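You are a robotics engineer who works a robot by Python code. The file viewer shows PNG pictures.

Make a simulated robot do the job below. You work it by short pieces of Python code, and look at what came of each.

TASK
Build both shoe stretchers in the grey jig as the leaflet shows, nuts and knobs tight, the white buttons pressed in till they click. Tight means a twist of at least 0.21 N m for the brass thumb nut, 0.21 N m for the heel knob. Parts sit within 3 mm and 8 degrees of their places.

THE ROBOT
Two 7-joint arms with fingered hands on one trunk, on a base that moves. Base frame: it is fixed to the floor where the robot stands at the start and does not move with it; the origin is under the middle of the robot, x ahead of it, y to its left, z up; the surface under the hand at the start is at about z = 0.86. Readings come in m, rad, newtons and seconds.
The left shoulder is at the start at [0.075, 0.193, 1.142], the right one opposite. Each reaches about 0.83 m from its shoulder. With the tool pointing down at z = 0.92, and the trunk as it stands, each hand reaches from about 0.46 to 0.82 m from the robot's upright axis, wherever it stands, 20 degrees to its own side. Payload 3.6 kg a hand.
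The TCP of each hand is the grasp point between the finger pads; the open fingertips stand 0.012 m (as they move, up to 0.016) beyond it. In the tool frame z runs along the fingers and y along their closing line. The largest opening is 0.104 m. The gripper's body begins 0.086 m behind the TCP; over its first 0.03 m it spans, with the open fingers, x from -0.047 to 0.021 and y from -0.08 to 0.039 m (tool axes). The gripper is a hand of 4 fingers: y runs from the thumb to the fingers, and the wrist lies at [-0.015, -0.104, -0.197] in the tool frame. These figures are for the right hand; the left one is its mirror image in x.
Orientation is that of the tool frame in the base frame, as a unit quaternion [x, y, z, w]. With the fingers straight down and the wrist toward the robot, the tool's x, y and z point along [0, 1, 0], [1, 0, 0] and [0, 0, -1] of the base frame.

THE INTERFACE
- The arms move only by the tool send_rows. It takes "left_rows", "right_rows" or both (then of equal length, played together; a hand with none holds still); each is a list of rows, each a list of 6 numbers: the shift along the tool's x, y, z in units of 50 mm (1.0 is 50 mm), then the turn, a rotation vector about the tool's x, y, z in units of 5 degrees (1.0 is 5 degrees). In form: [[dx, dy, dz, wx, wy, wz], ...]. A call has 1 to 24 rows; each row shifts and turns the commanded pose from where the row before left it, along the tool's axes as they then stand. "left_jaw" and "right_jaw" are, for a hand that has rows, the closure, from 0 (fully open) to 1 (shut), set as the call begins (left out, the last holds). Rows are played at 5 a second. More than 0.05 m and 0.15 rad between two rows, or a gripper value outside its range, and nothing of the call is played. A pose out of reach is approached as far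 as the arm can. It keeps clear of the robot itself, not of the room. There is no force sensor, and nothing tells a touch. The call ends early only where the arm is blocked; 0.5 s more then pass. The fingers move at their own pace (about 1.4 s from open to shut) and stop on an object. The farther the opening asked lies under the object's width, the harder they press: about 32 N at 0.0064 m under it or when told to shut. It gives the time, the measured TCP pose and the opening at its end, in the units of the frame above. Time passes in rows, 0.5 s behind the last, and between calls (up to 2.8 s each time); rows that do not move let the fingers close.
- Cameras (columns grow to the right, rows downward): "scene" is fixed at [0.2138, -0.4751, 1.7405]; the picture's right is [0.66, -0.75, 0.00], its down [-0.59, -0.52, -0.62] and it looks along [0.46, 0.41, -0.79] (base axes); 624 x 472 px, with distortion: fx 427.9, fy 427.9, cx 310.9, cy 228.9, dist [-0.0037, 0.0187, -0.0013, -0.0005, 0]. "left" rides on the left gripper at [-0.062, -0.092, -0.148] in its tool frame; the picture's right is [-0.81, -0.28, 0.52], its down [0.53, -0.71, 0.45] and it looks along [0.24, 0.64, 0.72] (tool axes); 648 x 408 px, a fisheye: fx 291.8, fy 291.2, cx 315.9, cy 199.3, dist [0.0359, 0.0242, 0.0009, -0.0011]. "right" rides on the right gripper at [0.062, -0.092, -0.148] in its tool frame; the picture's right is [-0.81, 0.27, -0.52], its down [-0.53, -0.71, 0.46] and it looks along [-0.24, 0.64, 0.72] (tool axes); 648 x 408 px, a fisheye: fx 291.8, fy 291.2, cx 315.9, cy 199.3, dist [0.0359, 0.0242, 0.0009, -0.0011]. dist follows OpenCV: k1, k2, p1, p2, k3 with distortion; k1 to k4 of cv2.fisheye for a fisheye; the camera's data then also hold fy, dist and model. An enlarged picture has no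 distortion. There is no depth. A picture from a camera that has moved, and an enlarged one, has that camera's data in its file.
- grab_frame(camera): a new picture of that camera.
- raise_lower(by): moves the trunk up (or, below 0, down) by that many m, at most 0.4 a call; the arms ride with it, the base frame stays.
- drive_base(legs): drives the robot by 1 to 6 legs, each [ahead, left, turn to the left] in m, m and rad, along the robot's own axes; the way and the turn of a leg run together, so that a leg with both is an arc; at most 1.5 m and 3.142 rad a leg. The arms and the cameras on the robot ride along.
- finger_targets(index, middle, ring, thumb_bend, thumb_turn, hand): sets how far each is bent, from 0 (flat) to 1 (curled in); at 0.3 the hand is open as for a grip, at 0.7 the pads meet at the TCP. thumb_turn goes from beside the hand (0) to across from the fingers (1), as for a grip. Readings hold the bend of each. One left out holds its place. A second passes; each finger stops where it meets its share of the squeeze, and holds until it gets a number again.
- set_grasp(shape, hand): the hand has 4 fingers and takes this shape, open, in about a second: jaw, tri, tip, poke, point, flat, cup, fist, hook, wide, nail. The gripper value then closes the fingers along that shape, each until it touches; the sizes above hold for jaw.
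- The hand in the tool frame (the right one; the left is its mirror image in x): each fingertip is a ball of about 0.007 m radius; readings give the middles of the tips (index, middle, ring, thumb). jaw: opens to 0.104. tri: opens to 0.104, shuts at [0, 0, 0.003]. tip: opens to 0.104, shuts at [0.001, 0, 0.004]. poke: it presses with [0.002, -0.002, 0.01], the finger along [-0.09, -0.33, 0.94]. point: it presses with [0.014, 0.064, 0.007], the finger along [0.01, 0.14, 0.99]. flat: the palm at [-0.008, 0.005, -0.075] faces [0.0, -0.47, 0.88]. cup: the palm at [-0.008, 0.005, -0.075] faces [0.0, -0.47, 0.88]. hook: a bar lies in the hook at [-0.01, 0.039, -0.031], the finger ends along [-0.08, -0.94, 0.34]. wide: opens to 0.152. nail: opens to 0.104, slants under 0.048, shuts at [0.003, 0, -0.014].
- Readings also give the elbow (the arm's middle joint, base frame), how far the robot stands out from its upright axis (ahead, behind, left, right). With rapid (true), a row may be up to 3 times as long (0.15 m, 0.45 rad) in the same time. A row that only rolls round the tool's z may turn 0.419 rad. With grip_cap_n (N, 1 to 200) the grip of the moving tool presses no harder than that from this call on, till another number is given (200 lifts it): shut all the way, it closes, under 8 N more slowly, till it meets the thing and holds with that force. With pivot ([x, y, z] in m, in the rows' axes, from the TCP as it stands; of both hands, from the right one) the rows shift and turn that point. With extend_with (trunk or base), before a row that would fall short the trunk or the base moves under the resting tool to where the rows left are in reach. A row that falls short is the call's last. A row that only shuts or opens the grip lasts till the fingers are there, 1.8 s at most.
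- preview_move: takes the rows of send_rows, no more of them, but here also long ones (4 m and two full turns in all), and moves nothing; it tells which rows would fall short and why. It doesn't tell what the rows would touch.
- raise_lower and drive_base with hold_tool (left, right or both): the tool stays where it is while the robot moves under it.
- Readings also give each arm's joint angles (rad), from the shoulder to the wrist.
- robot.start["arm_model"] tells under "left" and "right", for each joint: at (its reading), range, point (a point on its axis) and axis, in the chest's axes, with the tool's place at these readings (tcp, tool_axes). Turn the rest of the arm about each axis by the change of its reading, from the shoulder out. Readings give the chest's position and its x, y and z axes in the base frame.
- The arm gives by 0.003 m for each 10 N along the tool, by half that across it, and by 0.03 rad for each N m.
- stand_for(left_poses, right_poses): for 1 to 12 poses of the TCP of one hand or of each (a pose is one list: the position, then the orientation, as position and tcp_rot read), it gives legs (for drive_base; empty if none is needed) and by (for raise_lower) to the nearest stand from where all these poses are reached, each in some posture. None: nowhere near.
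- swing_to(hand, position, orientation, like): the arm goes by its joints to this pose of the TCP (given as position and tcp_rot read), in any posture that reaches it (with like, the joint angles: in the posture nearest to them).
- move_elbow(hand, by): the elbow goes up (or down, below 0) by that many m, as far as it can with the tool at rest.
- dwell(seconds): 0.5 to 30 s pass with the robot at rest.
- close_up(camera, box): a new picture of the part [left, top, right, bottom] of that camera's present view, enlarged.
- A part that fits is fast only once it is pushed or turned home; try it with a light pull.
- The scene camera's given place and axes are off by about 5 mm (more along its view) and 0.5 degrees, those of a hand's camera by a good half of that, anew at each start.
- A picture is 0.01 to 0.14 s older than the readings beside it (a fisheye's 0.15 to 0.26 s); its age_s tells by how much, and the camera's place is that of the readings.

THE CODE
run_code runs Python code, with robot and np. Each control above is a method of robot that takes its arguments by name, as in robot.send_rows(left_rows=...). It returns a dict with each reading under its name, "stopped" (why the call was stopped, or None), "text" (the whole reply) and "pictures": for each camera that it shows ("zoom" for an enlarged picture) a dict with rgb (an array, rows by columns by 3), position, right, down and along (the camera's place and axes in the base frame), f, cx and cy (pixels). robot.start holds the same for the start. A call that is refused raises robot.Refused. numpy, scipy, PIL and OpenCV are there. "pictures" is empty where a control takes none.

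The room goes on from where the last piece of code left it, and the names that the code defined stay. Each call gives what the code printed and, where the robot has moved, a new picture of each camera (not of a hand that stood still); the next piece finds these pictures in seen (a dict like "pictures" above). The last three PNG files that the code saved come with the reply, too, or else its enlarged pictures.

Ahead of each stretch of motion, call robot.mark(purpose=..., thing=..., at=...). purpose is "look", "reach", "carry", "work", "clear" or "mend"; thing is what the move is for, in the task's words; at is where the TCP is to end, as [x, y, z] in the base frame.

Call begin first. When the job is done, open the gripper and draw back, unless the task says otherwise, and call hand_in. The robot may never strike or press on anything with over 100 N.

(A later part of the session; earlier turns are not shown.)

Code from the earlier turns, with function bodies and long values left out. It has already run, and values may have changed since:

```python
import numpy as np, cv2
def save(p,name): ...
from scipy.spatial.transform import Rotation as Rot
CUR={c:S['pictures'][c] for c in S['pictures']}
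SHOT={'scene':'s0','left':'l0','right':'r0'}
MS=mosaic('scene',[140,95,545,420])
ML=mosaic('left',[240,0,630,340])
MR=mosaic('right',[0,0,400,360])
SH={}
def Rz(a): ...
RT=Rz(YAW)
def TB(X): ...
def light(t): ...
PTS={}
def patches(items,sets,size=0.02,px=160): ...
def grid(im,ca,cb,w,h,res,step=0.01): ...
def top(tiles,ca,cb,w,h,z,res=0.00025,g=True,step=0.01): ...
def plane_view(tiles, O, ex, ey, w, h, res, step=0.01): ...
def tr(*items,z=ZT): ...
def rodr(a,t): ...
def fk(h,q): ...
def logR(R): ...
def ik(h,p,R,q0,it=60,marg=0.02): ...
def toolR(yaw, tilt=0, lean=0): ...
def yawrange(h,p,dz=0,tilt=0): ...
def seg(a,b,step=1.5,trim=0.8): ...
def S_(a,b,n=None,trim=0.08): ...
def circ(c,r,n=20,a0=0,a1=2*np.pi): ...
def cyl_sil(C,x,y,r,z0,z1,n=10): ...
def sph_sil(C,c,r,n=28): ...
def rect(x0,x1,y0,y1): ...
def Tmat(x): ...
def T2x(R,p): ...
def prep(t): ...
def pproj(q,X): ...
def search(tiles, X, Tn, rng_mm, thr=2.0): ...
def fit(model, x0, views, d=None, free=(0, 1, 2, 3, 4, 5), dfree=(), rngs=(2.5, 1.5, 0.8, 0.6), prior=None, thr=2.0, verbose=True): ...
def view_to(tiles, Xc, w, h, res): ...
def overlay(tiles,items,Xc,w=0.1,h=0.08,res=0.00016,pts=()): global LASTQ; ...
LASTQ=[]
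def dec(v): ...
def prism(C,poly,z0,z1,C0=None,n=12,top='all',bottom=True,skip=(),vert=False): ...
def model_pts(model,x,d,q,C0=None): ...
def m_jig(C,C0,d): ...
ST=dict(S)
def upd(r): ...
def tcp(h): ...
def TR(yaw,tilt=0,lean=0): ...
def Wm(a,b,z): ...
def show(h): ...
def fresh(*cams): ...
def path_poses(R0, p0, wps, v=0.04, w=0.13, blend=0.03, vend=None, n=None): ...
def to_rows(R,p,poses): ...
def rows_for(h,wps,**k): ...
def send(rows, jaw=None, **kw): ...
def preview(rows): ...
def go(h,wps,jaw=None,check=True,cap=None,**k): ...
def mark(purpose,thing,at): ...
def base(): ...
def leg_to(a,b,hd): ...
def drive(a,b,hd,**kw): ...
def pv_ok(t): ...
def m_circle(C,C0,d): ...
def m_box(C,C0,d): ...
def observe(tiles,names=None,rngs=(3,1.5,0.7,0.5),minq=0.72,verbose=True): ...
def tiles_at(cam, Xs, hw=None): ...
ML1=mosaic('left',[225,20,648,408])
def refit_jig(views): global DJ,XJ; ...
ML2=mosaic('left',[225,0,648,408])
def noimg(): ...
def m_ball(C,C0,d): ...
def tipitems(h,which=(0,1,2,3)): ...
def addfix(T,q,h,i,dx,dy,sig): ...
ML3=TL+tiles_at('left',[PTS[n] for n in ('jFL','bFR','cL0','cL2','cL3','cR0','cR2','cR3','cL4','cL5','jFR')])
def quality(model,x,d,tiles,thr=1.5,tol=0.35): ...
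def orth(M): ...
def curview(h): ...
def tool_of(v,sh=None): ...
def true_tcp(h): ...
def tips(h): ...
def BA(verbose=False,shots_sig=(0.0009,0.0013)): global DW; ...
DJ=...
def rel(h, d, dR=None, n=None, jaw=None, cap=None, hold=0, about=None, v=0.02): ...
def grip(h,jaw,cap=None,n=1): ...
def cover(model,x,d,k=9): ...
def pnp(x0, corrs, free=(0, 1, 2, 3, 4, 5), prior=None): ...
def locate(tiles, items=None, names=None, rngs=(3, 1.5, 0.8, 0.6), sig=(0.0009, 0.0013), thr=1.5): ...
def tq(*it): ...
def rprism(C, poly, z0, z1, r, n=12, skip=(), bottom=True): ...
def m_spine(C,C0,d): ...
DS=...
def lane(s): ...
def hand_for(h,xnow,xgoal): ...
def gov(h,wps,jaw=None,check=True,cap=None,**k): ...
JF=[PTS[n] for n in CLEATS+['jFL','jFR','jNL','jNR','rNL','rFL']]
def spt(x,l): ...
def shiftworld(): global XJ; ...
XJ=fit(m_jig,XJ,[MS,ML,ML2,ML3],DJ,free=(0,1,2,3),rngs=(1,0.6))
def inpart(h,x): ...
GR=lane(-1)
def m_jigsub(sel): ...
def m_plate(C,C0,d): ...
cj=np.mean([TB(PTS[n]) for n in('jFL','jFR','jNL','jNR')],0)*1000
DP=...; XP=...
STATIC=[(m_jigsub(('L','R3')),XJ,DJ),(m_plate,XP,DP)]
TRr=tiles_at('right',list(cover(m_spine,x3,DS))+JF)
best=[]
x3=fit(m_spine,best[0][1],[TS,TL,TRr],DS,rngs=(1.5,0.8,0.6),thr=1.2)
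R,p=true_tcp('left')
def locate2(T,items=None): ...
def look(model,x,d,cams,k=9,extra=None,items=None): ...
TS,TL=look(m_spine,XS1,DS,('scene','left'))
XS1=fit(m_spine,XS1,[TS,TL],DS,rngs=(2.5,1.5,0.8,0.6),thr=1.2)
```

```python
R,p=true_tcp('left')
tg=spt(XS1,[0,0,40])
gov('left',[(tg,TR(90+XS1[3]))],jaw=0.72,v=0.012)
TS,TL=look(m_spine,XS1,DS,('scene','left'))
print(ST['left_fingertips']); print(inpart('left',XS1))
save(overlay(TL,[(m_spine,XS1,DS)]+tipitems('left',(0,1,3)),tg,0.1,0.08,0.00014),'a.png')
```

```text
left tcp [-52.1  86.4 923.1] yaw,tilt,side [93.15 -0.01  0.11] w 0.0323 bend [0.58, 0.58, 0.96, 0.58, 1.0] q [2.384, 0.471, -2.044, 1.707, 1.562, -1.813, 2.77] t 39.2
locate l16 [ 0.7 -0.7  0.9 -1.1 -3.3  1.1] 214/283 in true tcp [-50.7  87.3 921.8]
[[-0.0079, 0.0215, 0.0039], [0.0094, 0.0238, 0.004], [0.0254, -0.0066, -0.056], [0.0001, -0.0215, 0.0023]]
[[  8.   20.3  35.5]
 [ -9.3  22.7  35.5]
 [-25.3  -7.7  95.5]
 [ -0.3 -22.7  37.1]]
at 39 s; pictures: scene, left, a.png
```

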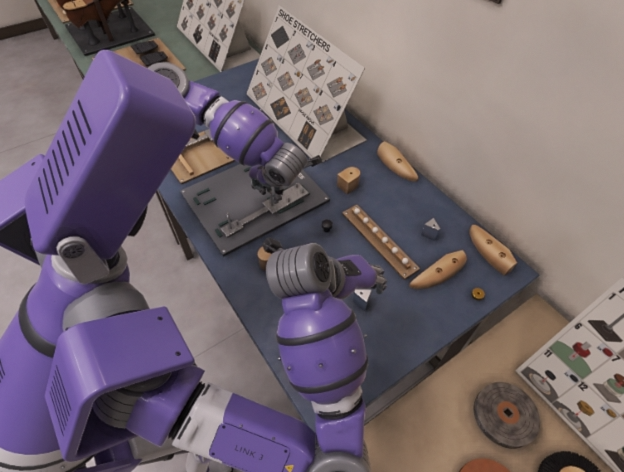

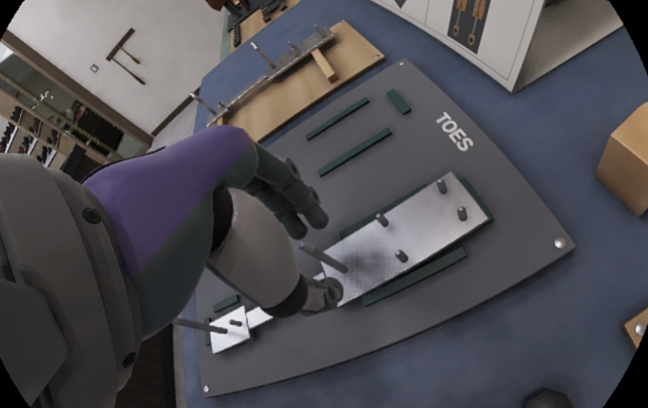

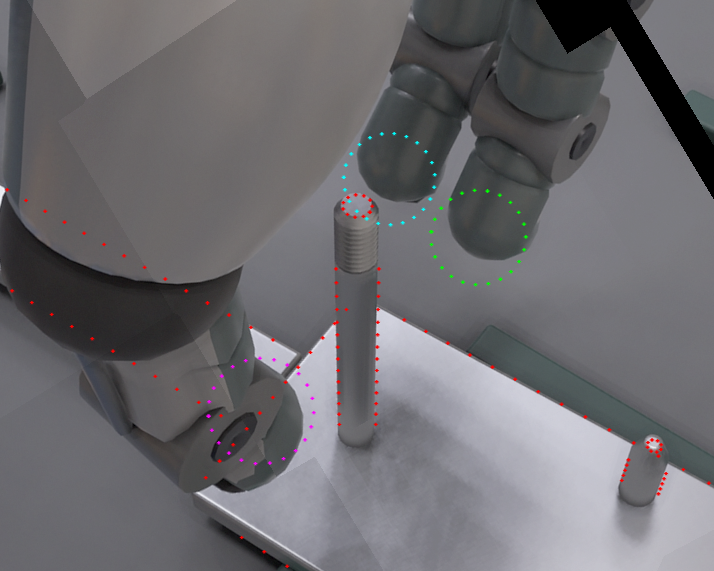

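```python
grip('left',1.0,cap=10,n=1)
TS,TL=look(m_spine,XS1,DS,('scene','left'))
x2=fit(m_spine,XS1,[TS,TL],DS,rngs=(3,2,1.2,0.6),thr=1.2); print(inpart('left',x2),np.round(x2-GR,2))
save(overlay(TL,[(m_spine,x2,DS)]+tipitems('left',(0,1,3)),tg,0.1,0.08,0.00014),'a.png')
```

```text
left tcp [-52.1  86.4 922.9] yaw,tilt,side [93.15 -0.01  0.11] w 0.0 bend [0.71, 0.71, 0.97, 0.72, 1.0] q [2.384, 0.471, -2.044, 1.709, 1.56, -1.813, 2.772] t 40.9
[[-0.0079, 0.0008, 0.0032], [0.0091, 0.0029, 0.0039], [0.0249, -0.007, -0.0585], [-0.0003, -0.0038, 0.002]]
locate l17 [ 0.2 -0.5  0.5 -0.4 -1.4  1.3] 211/278 in true tcp [-50.7  86.9 921.9]
fit [[-51.55, 89.46, 883.15, 3.74, -0.05, -0.08]] {} ['182/327 in, med 0.23', '158/327 in, med 0.27']
[[  8.6  -1.9  35.6]
 [ -8.4   0.3  34.9]
 [-24.2  -9.5  97.3]
 [  1.   -6.5  36.8]] [ 3.81 -1.01  4.37  3.54 -0.05 -0.08]
at 41 s; pictures: scene, left, a.png
```

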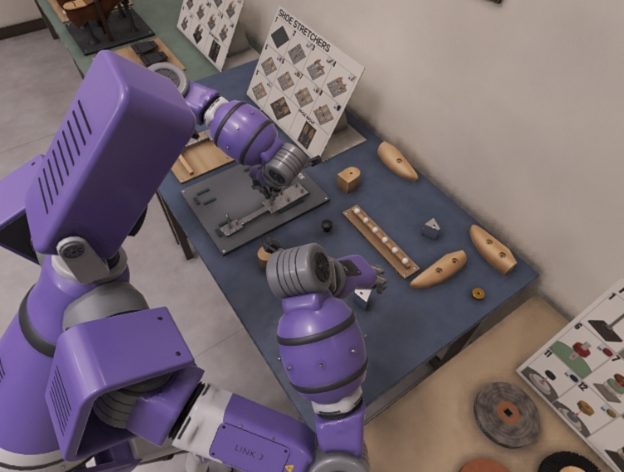

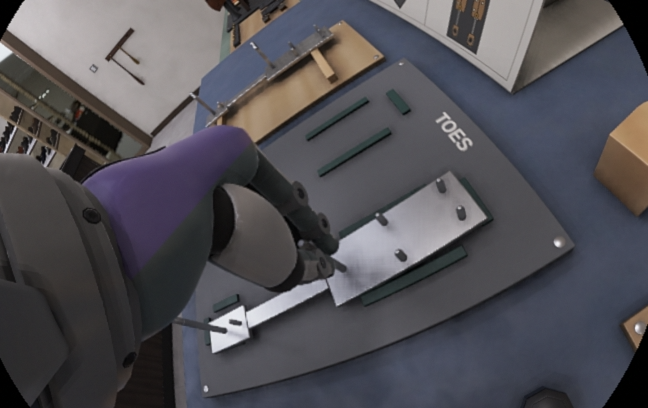

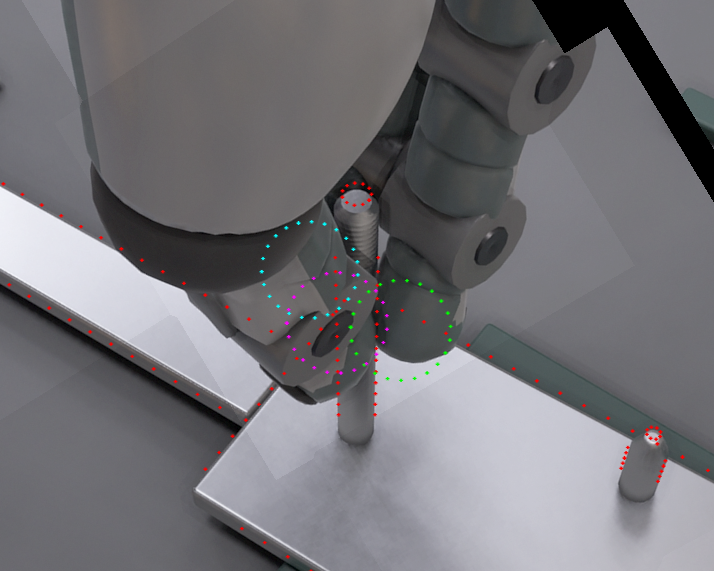

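```python
xg=GR.copy(); xg[2]=XS1[2]+3.5
R,p=true_tcp('left')
rows=to_rows(R,p,path_poses(R,p,[hand_for('left',XS1,XS1+[0,0,3.5,0,0,0]),hand_for('left',XS1,xg)],v=0.004,w=0.03,blend=0.001))+[[0.]*6]
send({'left':rows}); show('left'); print(ST['left_fingertips'])
TS,TL=look(m_spine,xg,DS,('scene','left'))
def mfit(model,x0,views,d,starts,free=(0,1,2,3,4,5),rngs=(2.5,1.5,0.8),thr=1.2,**k):
    best=[]
    for s in starts:
        try: x=fit(model,np.array(x0,float)+s,views,d,free=free,rngs=rngs,thr=thr,verbose=False,**k)
        except Exception as e: continue
        best.append((sum(quality(model,x,d,T,tol=0.3).mean() for T in views),x))
    best.sort(key=lambda b:-b[0]); return fit(model,best[0][1],views,d,free=free,rngs=(0.8,0.6),thr=thr,**k)
x3=mfit(m_spine,xg,[TS,TL],DS,[np.zeros(6),[0,0,-3,0,0,0],[0,0,-3,2,0,0],[0,0,-7,0,0,0],XS1-xg]); print(inpart('left',x3),np.round(x3-GR,2))
save(overlay(TL,[(m_spine,x3,DS),(m_jig,XJ,DJ)],Tmat(x3)[1],0.26,0.14,0.00022),'a.png')
```

```text
left tcp [-54.1  87.5 925.9] yaw,tilt,side [89.92 -0.11 -0.01] w 0.0 bend [0.71, 0.72, 1.0, 0.73, 1.0] q [2.398, 0.496, -2.044, 1.759, 1.536, -1.806, 2.74] t 42.3
[[-0.0079, 0.0008, 0.0032], [0.0098, 0.0011, 0.0034], [0.0247, -0.0042, -0.0665], [0.0008, -0.0014, 0.0012]]
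locate l18 [ 1.1 -0.5  1.2  1.  -3.3  2.5] 202/263 in true tcp [-54.3  89.4 924.9]
fit [[-54.14, 90.9, 884.54, 2.1, -0.07, -0.01]] {} ['103/327 in, med 0.43', '121/327 in, med 0.16']
[[  7.8  -1.   37.1]
 [ -9.9  -0.   37. ]
 [-24.7  -4.8 107. ]
 [ -1.   -2.9  39.2]] [ 1.22  0.44  5.76  1.9  -0.07 -0.01]
at 42 s; pictures: scene, left, a.png
```

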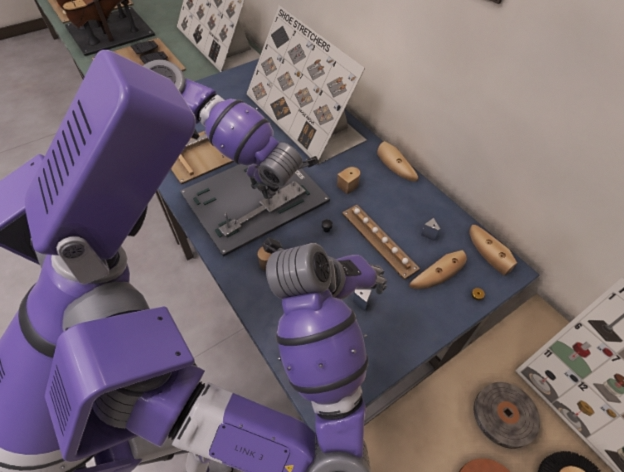

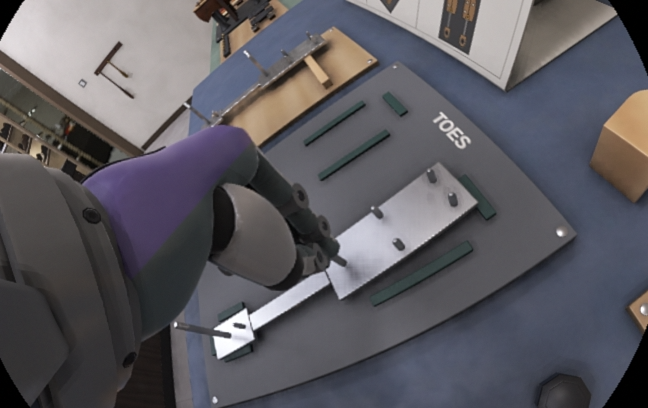

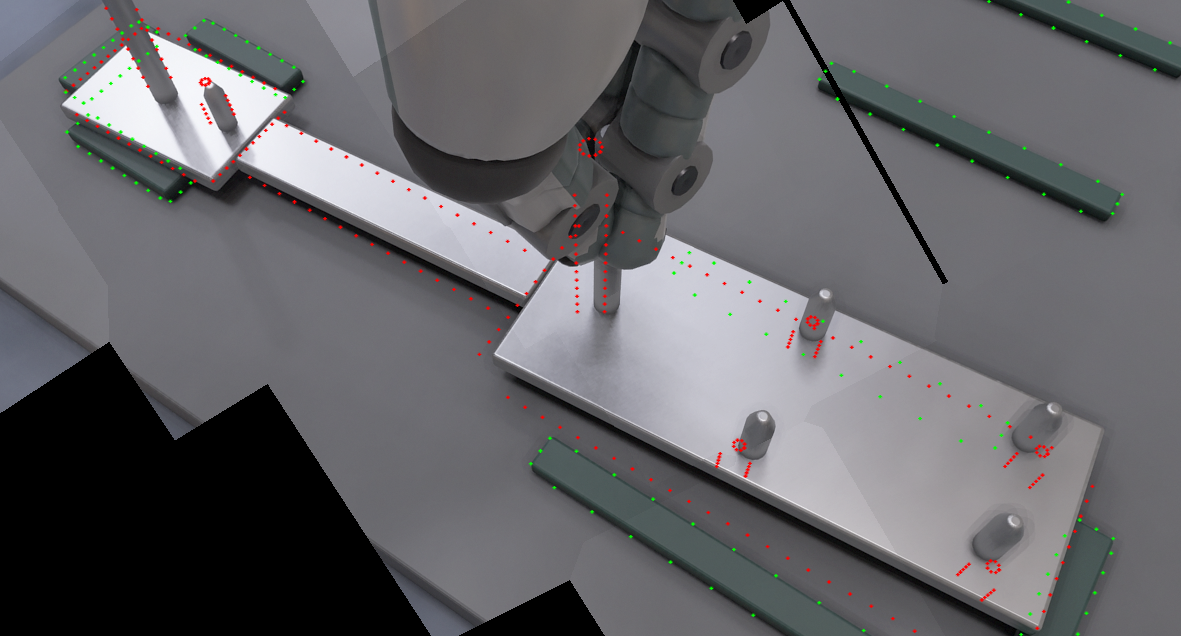

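```python
q=LASTQ[-1]
x3=pnp(XS1,[(q,(825,294),(43,16,14.2)),(q,(762,416),(43,-16,14.2)),(q,(1053,408),(92.1,13,14.2)),(q,(1014,521),(92.1,-13,14.2)),(q,(209,84),(-107.7,0,14.2))],free=(0,1,3))
XS1=fit(m_spine,x3,[TS,TL],DS,rngs=(2,1.2,0.6),thr=1.2); print(inpart('left',XS1),np.round(XS1-GR,2))
fresh('right'); TRr=tiles_at('right',[spt(XS1,[0,0,30])]+JF); locate2(TRr)
save(overlay(TRr,[(m_spine,XS1,DS)]+tipitems('left',(0,1,3)),spt(XS1,[0,0,35]),0.14,0.1,0.00016),'a.png')
```

```text
pnp [-54.32  97.37 882.33   5.1   -0.03  -0.02] res [-0.2  0.  -0.  -0.  -0.1  0.  -0.1 -0.2  0.4  0.4]
fit [[-54.22, 97.35, 882.42, 5.06, 0.03, -0.01]] {} ['209/327 in, med 0.22', '236/327 in, med 0.12']
[[  7.1  -7.8  39.3]
 [-10.5  -6.   39.1]
 [-25.6 -10.  109.1]
 [ -1.7  -9.2  41.3]] [ 1.14  6.89  3.63  4.86  0.03 -0.01]
locate r5 [ 1.8 -1.6  0.2 -0.2 -0.4 -0.5] 88/197 in true tcp [-121.8 -313.7 1060.1]
at 42 s; pictures: a.png
```

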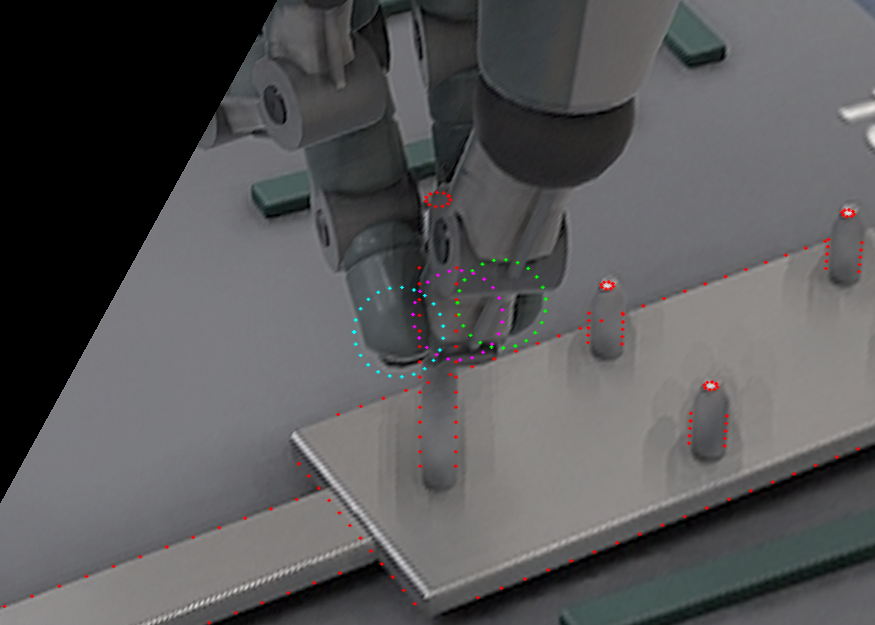

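```python
rel('left',[-1,-8,0],v=0.003,hold=1)
TS,TL=look(m_spine,XS1,DS,('scene','left'))
x3=mfit(m_spine,XS1,[TS,TL],DS,[[0,-k,0,-k*0.45,0,0] for k in (0,2,4,6,8)],free=(0,1,3)); x3=fit(m_spine,x3,[TS,TL],DS,rngs=(1.5,0.8,0.6),thr=1.2); print(inpart('left',x3),np.round(x3-GR,2))
save(overlay(TL,[(m_spine,x3,DS),(m_jig,XJ,DJ)],Tmat(x3)[1],0.26,0.14,0.00025),'a.png')
```

```text
left tcp [-57.1  82.3 926.2] yaw,tilt,side [90.04 -0.13  0.1 ] w 0.0 bend [0.71, 0.72, 1.0, 0.72, 1.0] q [2.393, 0.478, -2.033, 1.756, 1.546, -1.815, 2.758] t 43.7
locate l19 [ 1.8 -0.7  1.2 -0.3 -2.3  0.7] 221/286 in true tcp [-56.5  81.9 925.2]
fit [[-55.0, 97.16, 882.42, 5.02, 0.03, -0.01]] {} ['210/327 in, med 0.18', '238/327 in, med 0.12']
fit [[-55.0, 97.08, 882.57, 5.02, 0.04, -0.17]] {} ['213/327 in, med 0.18', '241/327 in, med 0.09']
[[  5.1 -15.6  39.1]
 [-12.1 -13.2  40.6]
 [-27.7 -17.4 109.2]
 [ -3.5 -15.   41.7]] [ 0.36  6.62  3.79  4.83  0.04 -0.17]
at 44 s; pictures: scene, left, a.png
```

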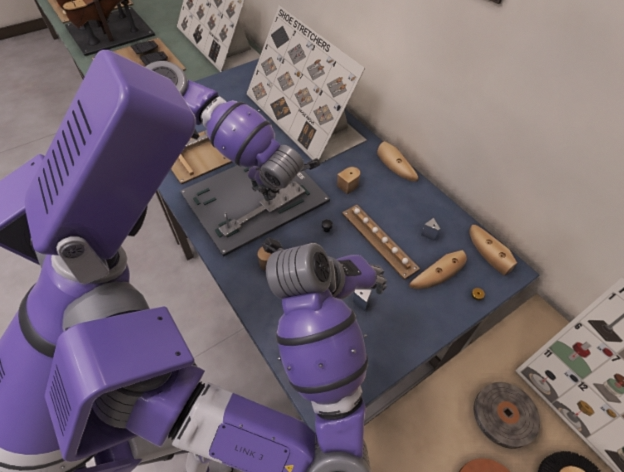

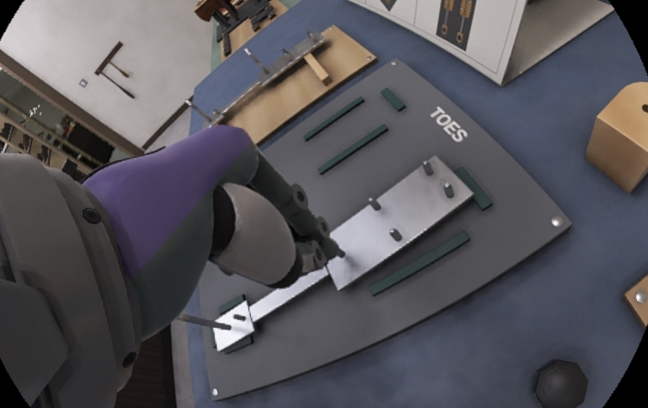

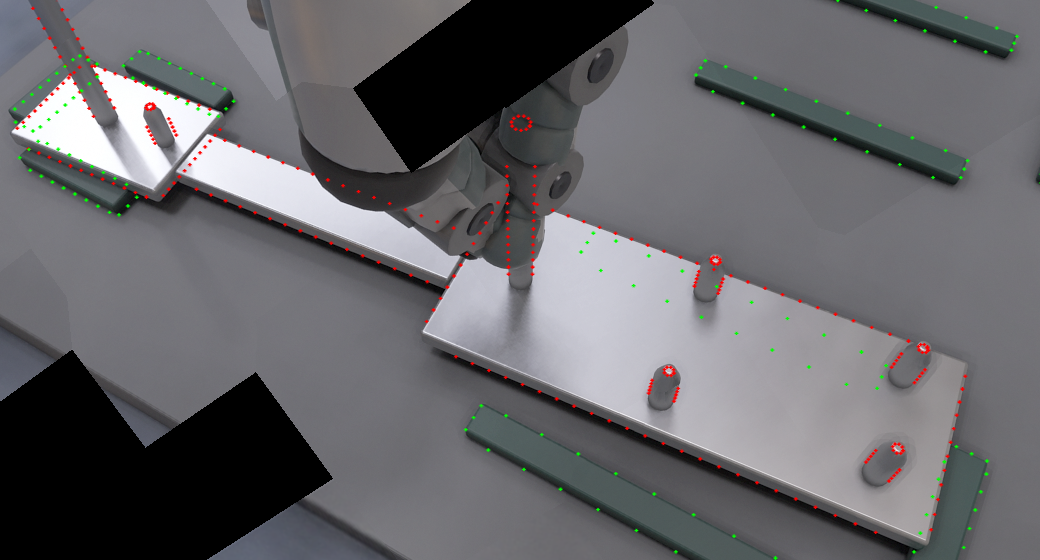

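```python
XS1=x3.copy(); XS1[2]=882.35; XS1[4:]=0
R,p=true_tcp('left')
gov('left',[(p+RT@[0,-0.006,0.008],R),(p+RT@[0,-0.006,0.032],R)],v=0.02)
R,p=true_tcp('left'); tg=spt(XS1,[-5,0,0])
rows=[[0.]*6]+to_rows(R,p,path_poses(R,p,[(tg+[0,0,0.073],TR(90+XS1[3],2)),(tg+[0,0,0.018],None)],v=0.02,blend=0.008))+[[0.]*6]
send({'left':rows},{'left':0.38}); show('left')
TS,TL=look(m_spine,XS1,DS,('scene','left'))
XS1=fit(m_spine,XS1,[TS,TL],DS,free=(0,1,3),rngs=(1.5,0.8,0.6),thr=1.2); print(ST['left_fingertips']); print(inpart('left',XS1))
save(overlay(TL,[(m_spine,XS1,DS)]+tipitems('left',(0,1,3)),tg+[0,0,0.01],0.15,0.1,0.00018),'a.png')
```

```text
left tcp [-57.3  73.2 957.6] yaw,tilt,side [90.04 -0.11 -0.01] w 0.0 bend [0.71, 0.72, 1.0, 0.72, 1.0] q [2.519, 0.443, -2.079, 1.752, 1.651, -1.803, 2.731] t 45.0
left tcp [-62.9  96.  899.5] yaw,tilt,side [94.76  1.71  0.14] w 0.063 bend [0.45, 0.45, 0.95, 0.47, 0.99] q [2.414, 0.45, -2.155, 1.737, 1.592, -1.747, 2.827] t 47.7
locate l21 [ 2.   0.2  2.5  0.7 -5.2  2.9] 196/248 in true tcp [-61.4  98.3 898.8]
fit [[-54.89, 97.21, 882.35, 5.04, 0.0, 0.0]] {} ['197/327 in, med 0.22', '224/327 in, med 0.08']
[[-0.0092, 0.0383, 0.004], [0.0093, 0.0392, 0.0044], [0.0259, -0.0072, -0.0559], [0.0002, -0.0398, 0.0037]]
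[[  2.9  40.1  13.7]
 [-15.6  41.1  13.5]
 [-32.   -7.3  72.3]
 [ -6.8 -37.9  11.4]]
at 48 s; pictures: scene, left, a.png
```

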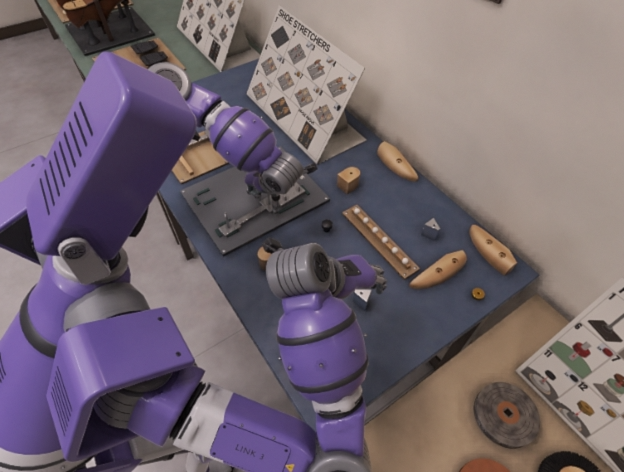

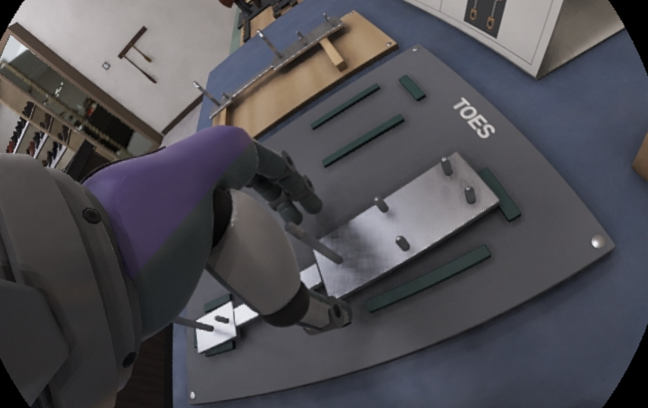

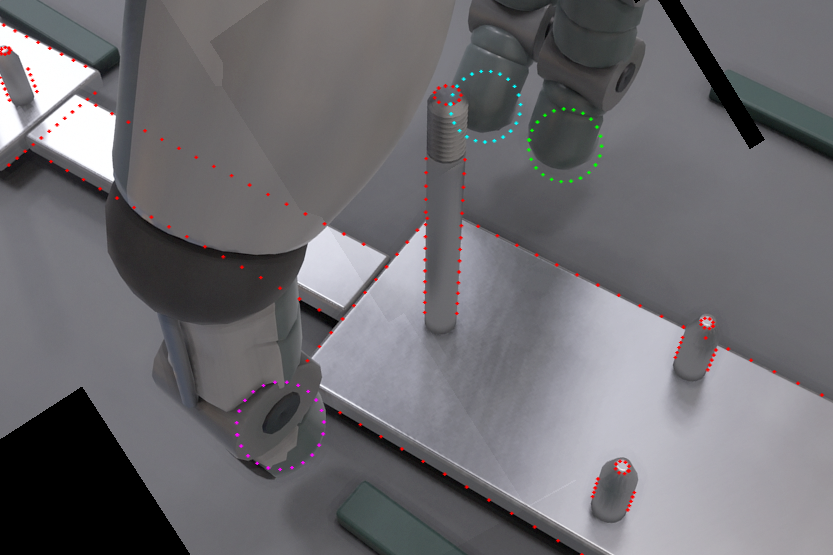

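```python
Rs=Tmat(XS1)[0]; R,p=true_tcp('left')
dR=Rot.from_rotvec(R[:,0]*np.radians(1.5)).as_matrix()
rel('left',RT.T@Rs@np.array([2.0,-1.3,-15.3]),dR,v=0.008)
grip('left',1.0,cap=9,n=2)
TS,TL=look(m_spine,XS1,DS,('scene','left'))
x2=fit(m_spine,XS1,[TS,TL],DS,rngs=(2.5,1.5,0.8,0.6),thr=1.2); print(inpart('left',x2),np.round(x2-GR,2))
a=overlay(TL,[(m_spine,x2,DS)]+tipitems('left',(0,1,3)),tg+[0,0,0.01],0.13,0.1,0.00018)
b=overlay(TS,[(m_spine,x2,DS)]+tipitems('left',(0,1,3)),tg+[0,0,0.01],0.11,0.1,0.00018)
save(np.hstack([a,b]),'a.png')
```

```text
left tcp [-58.7  98.5 884.2] yaw,tilt,side [94.87  0.47 -0.08] w 0.063 bend [0.45, 0.45, 0.95, 0.47, 1.0] q [2.382, 0.459, -2.155, 1.724, 1.567, -1.712, 2.826] t 49.0
left tcp [-58.5  98.1 884. ] yaw,tilt,side [94.87  0.47 -0.08] w 0.0437 bend [0.54, 0.54, 0.98, 0.53, 1.0] q [2.382, 0.457, -2.155, 1.724, 1.567, -1.712, 2.827] t 50.5
[[-0.0085, 0.0279, 0.0034], [0.0088, 0.0275, 0.0034], [0.0244, -0.0068, -0.0587], [-0.0002, -0.0313, 0.0038]]
locate l23 [ 1.8  0.   1.7  1.8 -2.6  2.5] 192/237 in true tcp [-58.4  97.3 883.9]
fit [[-54.78, 96.53, 882.53, 4.92, 0.19, -0.69]] {} ['165/327 in, med 0.26', '221/327 in, med 0.07']
[[  5.1  29.   -1.4]
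 [-12.2  28.7  -1.5]
 [-27.9  -6.9  59.9]
 [ -3.4 -30.1  -3.1]] [ 0.58  6.07  3.74  4.72  0.19 -0.69]
at 50 s; pictures: scene, left, a.png
```

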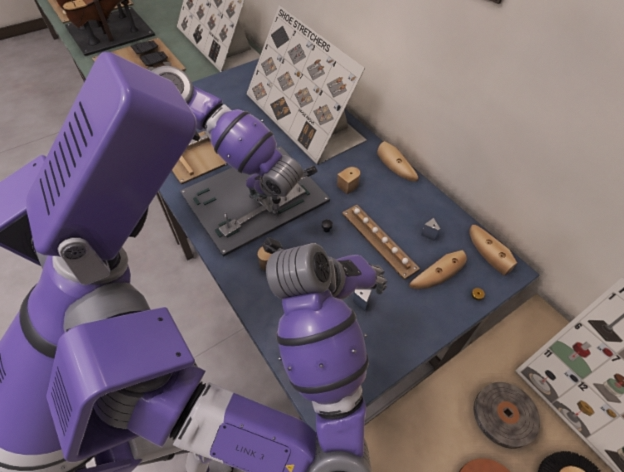

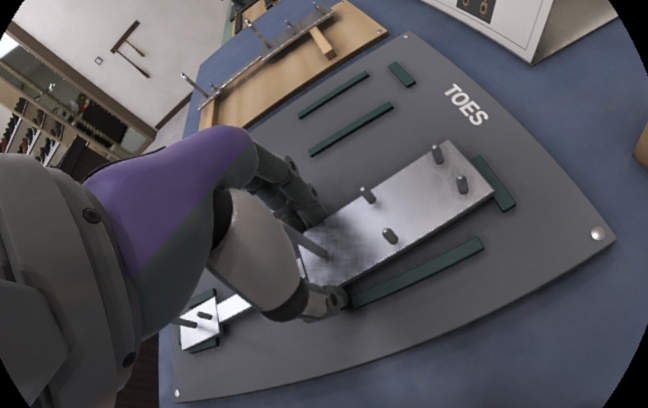

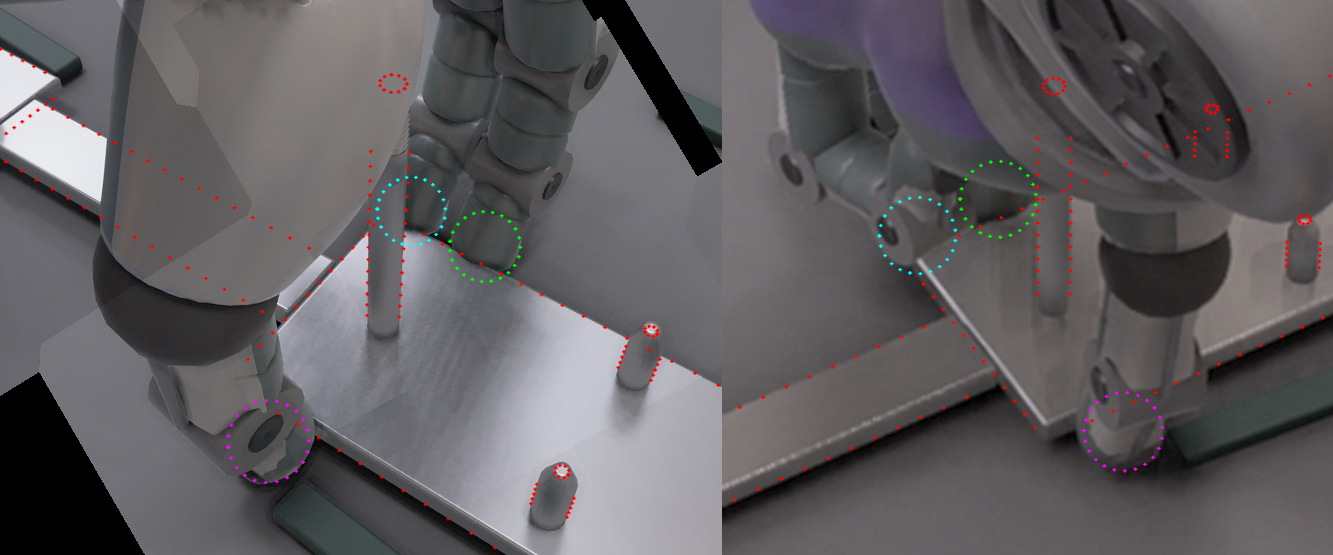

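```python
xg=GR.copy(); xg[2]=x2[2]+2.2; xg[4:]=x2[4:]
R,p=true_tcp('left')
rows=to_rows(R,p,path_poses(R,p,[hand_for('left',x2,x2+[0,0,2.2,0,0,0]),hand_for('left',x2,xg)],v=0.004,w=0.03,blend=0.001))+[[0.]*6]
send({'left':rows}); show('left'); print(ST['left_fingertips'])
TS,TL=look(m_spine,xg,DS,('scene','left'))
x3=mfit(m_spine,xg,[TS,TL],DS,[np.zeros(6),[0,0,-2,1,0,0],[0,2,-2,2.5,0,0],[0,0,-6,0,0,0],x2-xg]); print(inpart('left',x3),np.round(x3-GR,2))
save(overlay(TL,[(m_spine,x3,DS),(m_jig,XJ,DJ)],Tmat(x3)[1],0.26,0.14,0.00022),'a.png')
```

```text
left tcp [-58.8  92.8 885.8] yaw,tilt,side [90.5   0.44  0.17] w 0.0424 bend [0.53, 0.54, 1.0, 0.54, 1.0] q [2.391, 0.459, -2.154, 1.756, 1.536, -1.703, 2.786] t 51.8
[[-0.0075, 0.0284, 0.0049], [0.0088, 0.0275, 0.0034], [0.0254, -0.0057, -0.066], [-0.0004, -0.0306, 0.0032]]
locate l24 [ 2.5 -0.6  3.2  0.2 -2.4 -2.5] 187/235 in true tcp [-58.2  94.1 886.1]
fit [[-54.37, 93.27, 883.02, 3.37, 0.09, 0.37]] {} ['180/327 in, med 0.22', '226/327 in, med 0.09']
[[  5.   29.1  -1.8]
 [-11.3  28.9  -0.3]
 [-29.3  -3.6  69.1]
 [ -4.8 -29.5  -0.2]] [0.99 2.81 4.23 3.17 0.09 0.37]
at 52 s; pictures: scene, left, a.png
```

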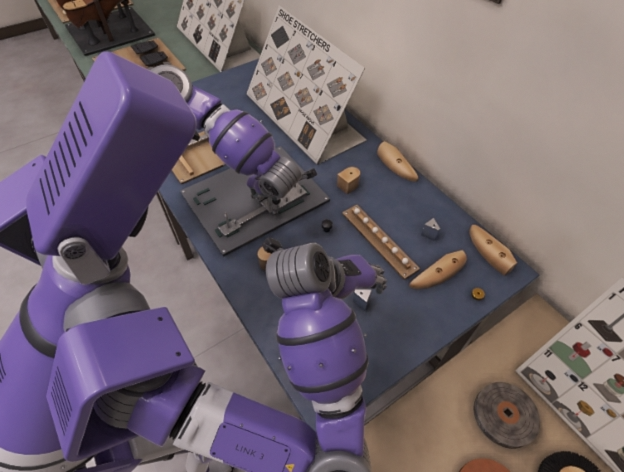

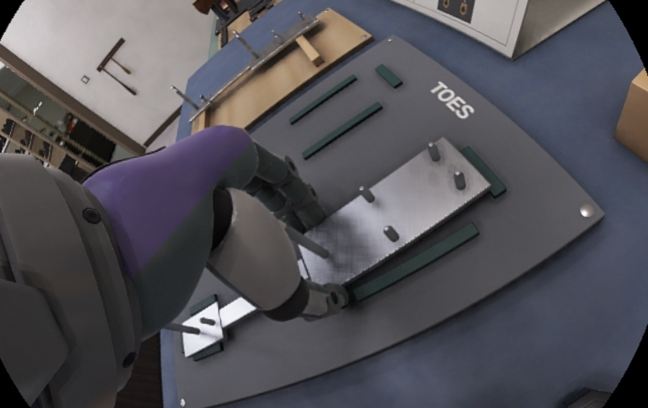

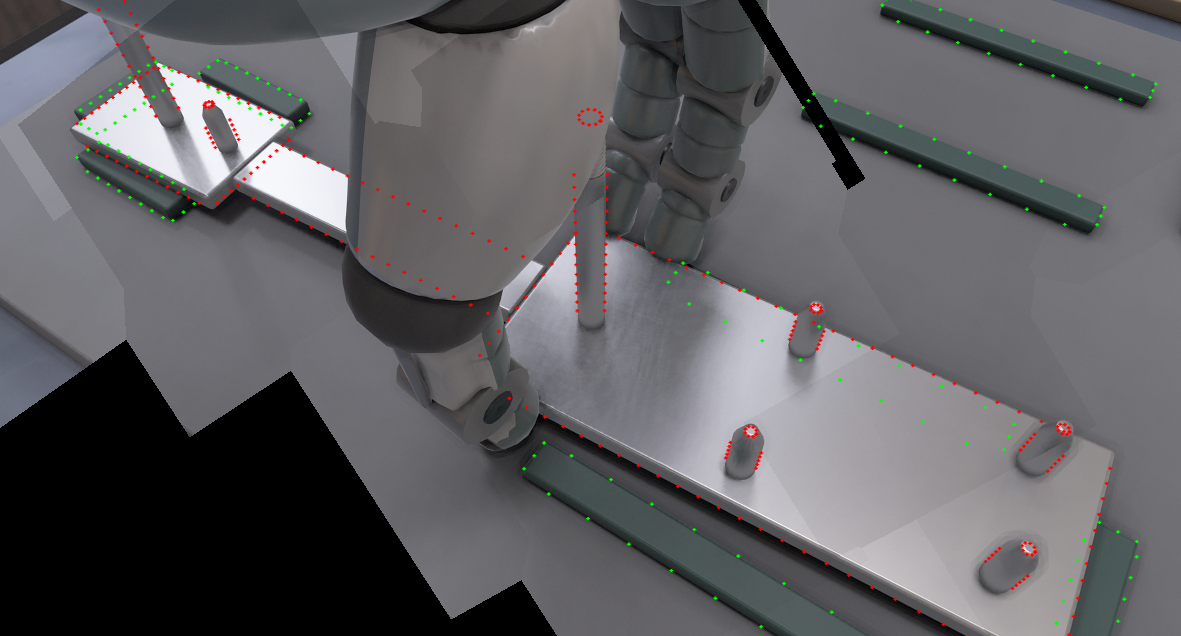

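```python
rel('left',[0,0,3.2],n=2,hold=1); print(ST['left_fingertips'])
TS,TL=look(m_spine,xg,DS,('scene','left'))
x4=mfit(m_spine,xg,[TS,TL],DS,[[0,0,2,0,0,0],[0,1,1,1.5,0,0],[0,0,-2,1,0,0],[0,0,-6,0,0,0],x3-xg,x3-xg+[0,-1,2,-1,0,0]]); print(inpart('left',x4),np.round(x4-GR,2))
save(overlay(TL,[(m_spine,x4,DS),(m_jig,XJ,DJ)],Tmat(x4)[1],0.26,0.14,0.00028),'a.png')
```

```text
left tcp [-57.2  92.1 890.6] yaw,tilt,side [90.39  0.45  0.06] w 0.0354 bend [0.57, 0.56, 1.0, 0.56, 1.0] q [2.398, 0.459, -2.15, 1.756, 1.539, -1.71, 2.782] t 52.8
[[-0.0093, 0.0233, 0.0036], [0.0089, 0.0249, 0.004], [0.0246, -0.0037, -0.0635], [-0.001, -0.0229, 0.0015]]
locate l25 [ 1.2 -0.9  1.3  0.6 -1.5  1.8] 188/244 in true tcp [-57.5  93.2 890.7]
fit [[-54.41, 92.97, 882.6, 3.24, 0.17, -0.61]] {} ['189/327 in, med 0.22', '232/327 in, med 0.09']
[[  7.3  23.2   4.9]
 [-10.8  25.7   4.6]
 [-27.9  -3.4  71.5]
 [ -3.3 -22.6   6.1]] [ 0.95  2.51  3.81  3.04  0.17 -0.61]
at 53 s; pictures: scene, left, a.png
```

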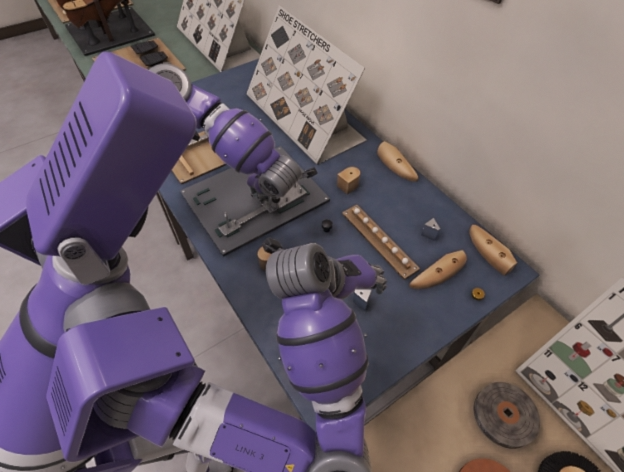

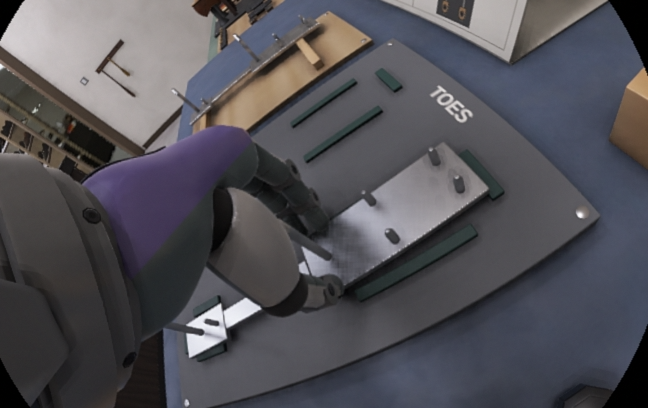

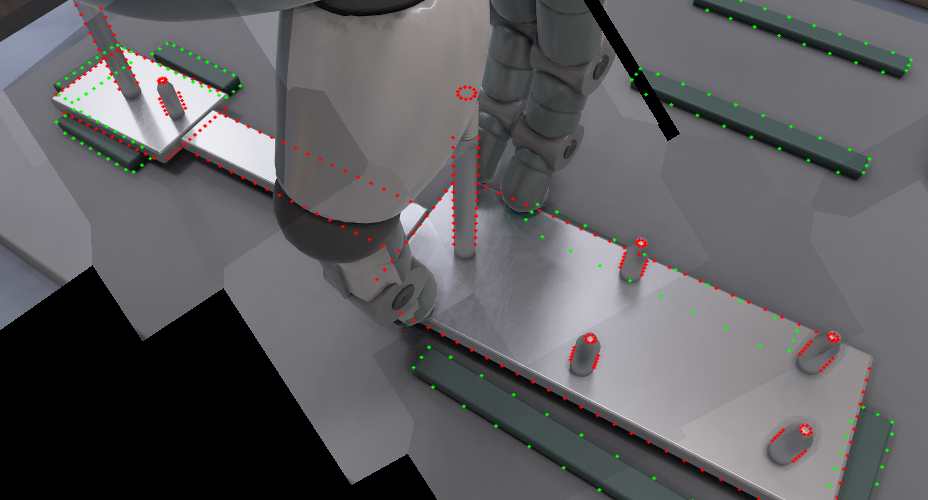

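```python
XS1=x4.copy(); XS1[2]=882.35; XS1[4:]=0
def inlane(h,G): R,p=Tmat(G); return (tips(h)-p)@R*1000
R,p=true_tcp('left'); Rg,pg=Tmat(GR)
# index tip (tool -9.2,38.6,4.2) is to stand at lane x=-4, y=37, just over the floor
Rt=TR(90+GR[3],0.5); it=np.array([-0.0092,0.0386,0.0042])
def at_tip(l,it,Rt): return pg+Rg@np.array(l)/1000-Rt@it
rows=[[0.]*6]+to_rows(R,p,path_poses(R,p,[(at_tip([-4,39,8],it,Rt),Rt),(at_tip([-4,38,1.2],it,Rt),None),(at_tip([-4,30.2,1.2],it,Rt),None)],v=0.005,blend=0.001,vend=0.002))+[[0.]*6]
print(len(rows)); send({'left':rows},{'left':0.38}); show('left')
TS,TL=look(m_spine,XS1,DS,('scene','left'))
x4=mfit(m_spine,XS1,[TS,TL],DS,[[0,-k,0,-k*0.45,0,0] for k in (0,2,4,6)],free=(0,1,3)); x4=fit(m_spine,x4,[TS,TL],DS,rngs=(1.5,0.8,0.6),thr=1.2)
def lat(x,G): d=x-G; return 'a %.1f z %.1f toe %.1f mid %.1f stud %.1f heel %.1f pitch %.1f roll %.1f'%(d[0],d[2],*[d[1]+np.radians(d[3])*k for k in (88,48,0,-127)],d[4],d[5])
print(np.round(inlane('left',GR),1),lat(x4,GR))
save(overlay(TL,[(m_spine,x4,DS),(m_jig,XJ,DJ)],Tmat(x4)[1],0.26,0.14,0.00028),'a.png')
```

```text
9
left tcp [-69.6  82.1 884.8] yaw,tilt,side [90.39  0.45  0.06] w 0.0647 bend [0.44, 0.45, 0.95, 0.45, 1.0] q [2.379, 0.443, -2.14, 1.789, 1.545, -1.714, 2.836] t 55.6
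locate l26 [ 2.3 -0.8  0.8  0.4 -2.8  2.1] 195/243 in true tcp [-68.8  82.1 883.4]
fit [[-54.25, 93.1, 882.35, 3.15, 0.0, 0.0]] {} ['162/327 in, med 0.26', '219/327 in, med 0.12']
fit [[-54.28, 92.88, 882.66, 3.2, 0.12, -0.44]] {} ['152/327 in, med 0.26', '223/327 in, med 0.10']
[[ -4.8  31.8   0.5]
 [-22.2  30.3   1.6]
 [-39.  -16.   60.1]
 [-13.4 -49.5   0.7]] a 1.1 z 3.9 toe 7.0 mid 4.9 stud 2.4 heel -4.2 pitch 0.1 roll -0.4
at 56 s; pictures: scene, left, a.png
```

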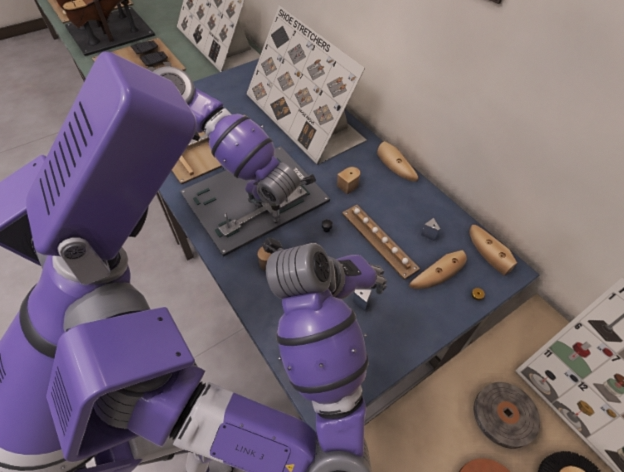

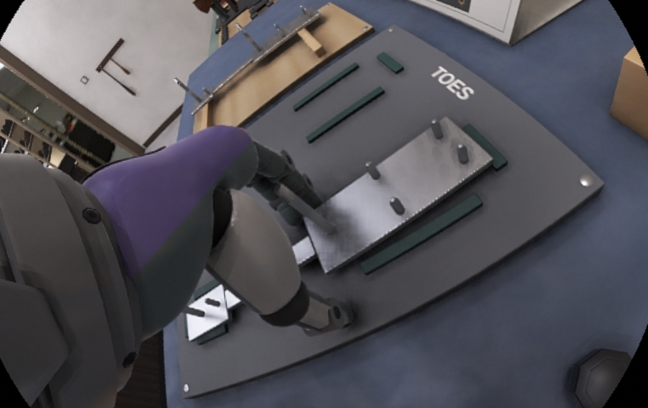

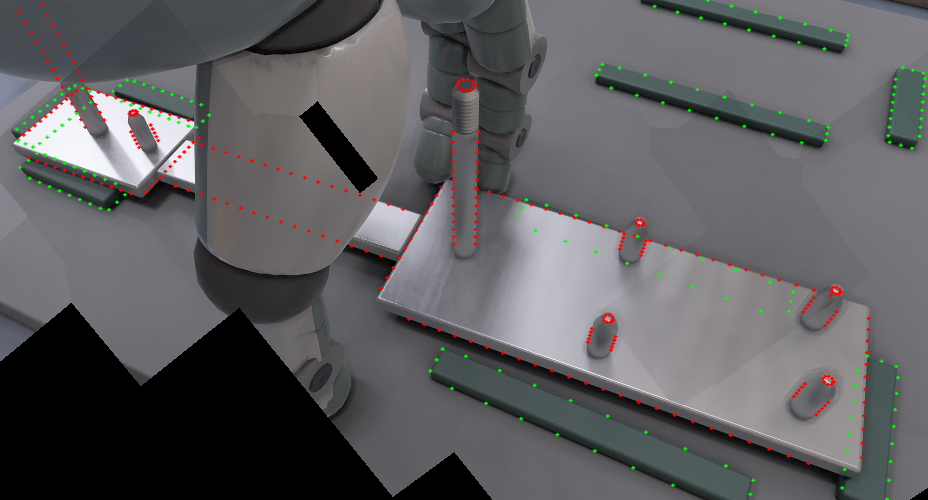

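```python
def spcheck(x0,G,starts,name='a.png',res=0.00028):
    global TS,TL
    TS,TL=look(m_spine,x0,DS,('scene','left'))
    x=mfit(m_spine,x0,[TS,TL],DS,starts); print(np.round(inlane('left',G),1)[[0,1,3]].tolist(),lat(x,G))
    save(overlay(TL,[(m_spine,x,DS),(m_jig,XJ,DJ)],Tmat(x)[1]-RT@[0.02,0,0],0.28,0.14,res),name); return x
rel('left',[0,-4,0.3],n=3,hold=1)
x4=spcheck(XS1,GR,[[0,-k,0,-k*0.45,0,0] for k in (0,2,4)])
```

```text
left tcp [-70.1  76.3 882.8] yaw,tilt,side [90.39  0.45  0.06] w 0.066 bend [0.45, 0.45, 0.95, 0.45, 1.0] q [2.377, 0.431, -2.135, 1.782, 1.55, -1.719, 2.841] t 56.6
locate l27 [ 1.4 -0.   3.  -0.7 -2.2  0.3] 195/242 in true tcp [-69.4  77.7 883.6]
fit [[-54.39, 88.57, 882.84, 3.07, 0.24, 1.07]] {} ['110/327 in, med 0.37', '149/327 in, med 0.23']
[[-5.9, 26.8, 1.3], [-22.8, 25.9, 1.9], [-14.0, -53.9, 0.9]] a 1.0 z 4.1 toe 2.5 mid 0.5 stud -1.9 heel -8.3 pitch 0.2 roll 1.1
at 57 s; pictures: scene, left, a.png
```

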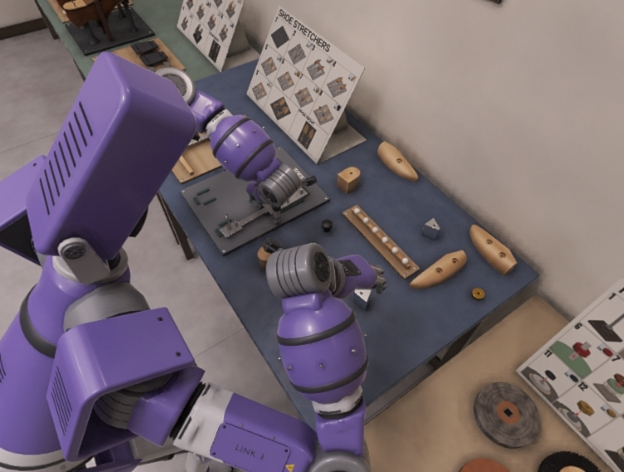

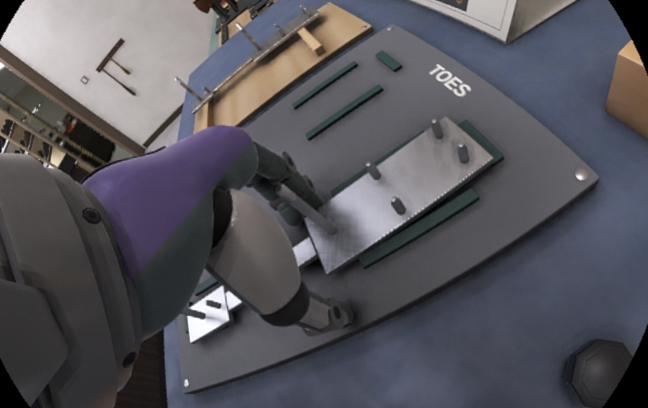

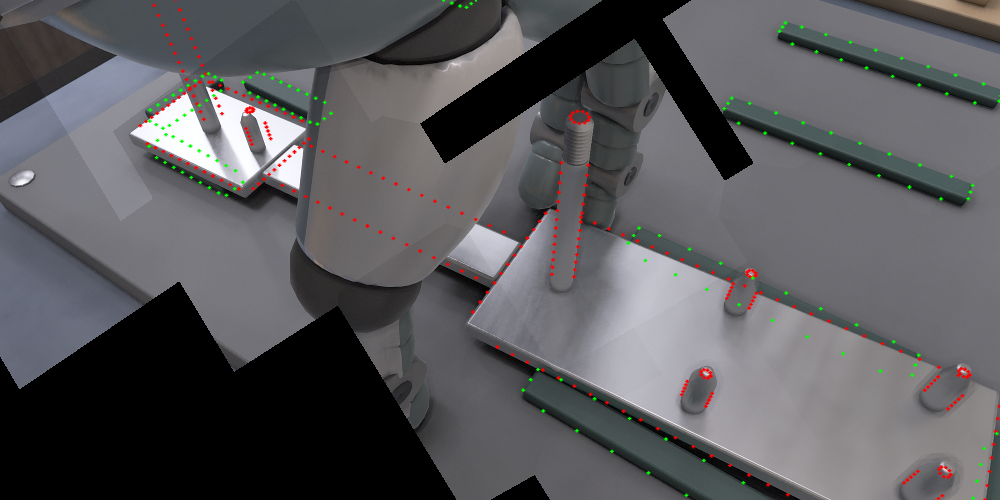

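```python
XS1=x4.copy()
R,p=true_tcp('left'); th=np.array([0.0,-0.0398,0.0032])
rows=to_rows(R,p,path_poses(R,p,[(at_tip([-30,-46,4],th,Rt),Rt),(at_tip([-88,-27,3],th,Rt),None),(at_tip([-89,-24,1.5],th,Rt),None)],v=0.02,blend=0.01,vend=0.004))
rows+=to_rows(Rt,at_tip([-89,-24,1.5],th,Rt),[(at_tip([-89,y,1.5],th,Rt),Rt) for y in (-21.5,-19,-17,-15.5,-14.5)])+[[0.]*6]
send({'left':rows}); show('left')
x4=spcheck(XS1,GR,[np.zeros(6),[0,1,0,-1.2,0,0],[0,2,0,-2.4,0,0],GR-XS1,GR-XS1+[1,0,0,0,0,0]])
```

```text
left tcp [-145.2  115.   884.7] yaw,tilt,side [89.81  0.51 -0.4 ] w 0.0633 bend [0.46, 0.45, 0.95, 0.45, 0.99] q [2.309, 0.682, -2.014, 2.149, 1.442, -1.871, 3.005] t 59.7
locate l28 [ 0.4 -0.3  0.8 -2.2  1.3  2.2] 154/238 in true tcp [-144.   115.7  883.9]
fit [[-54.22, 92.41, 881.61, 0.85, -0.83, 1.92]] {} ['245/327 in, med 0.14', '164/315 in, med 0.24']
[[-81.0, 63.5, 2.1], [-96.9, 64.2, 2.0], [-88.8, -13.8, 2.3]] a 1.1 z 2.8 toe 2.9 mid 2.5 stud 1.9 heel 0.5 pitch -0.8 roll 1.9
at 60 s; pictures: scene, left, a.png
```

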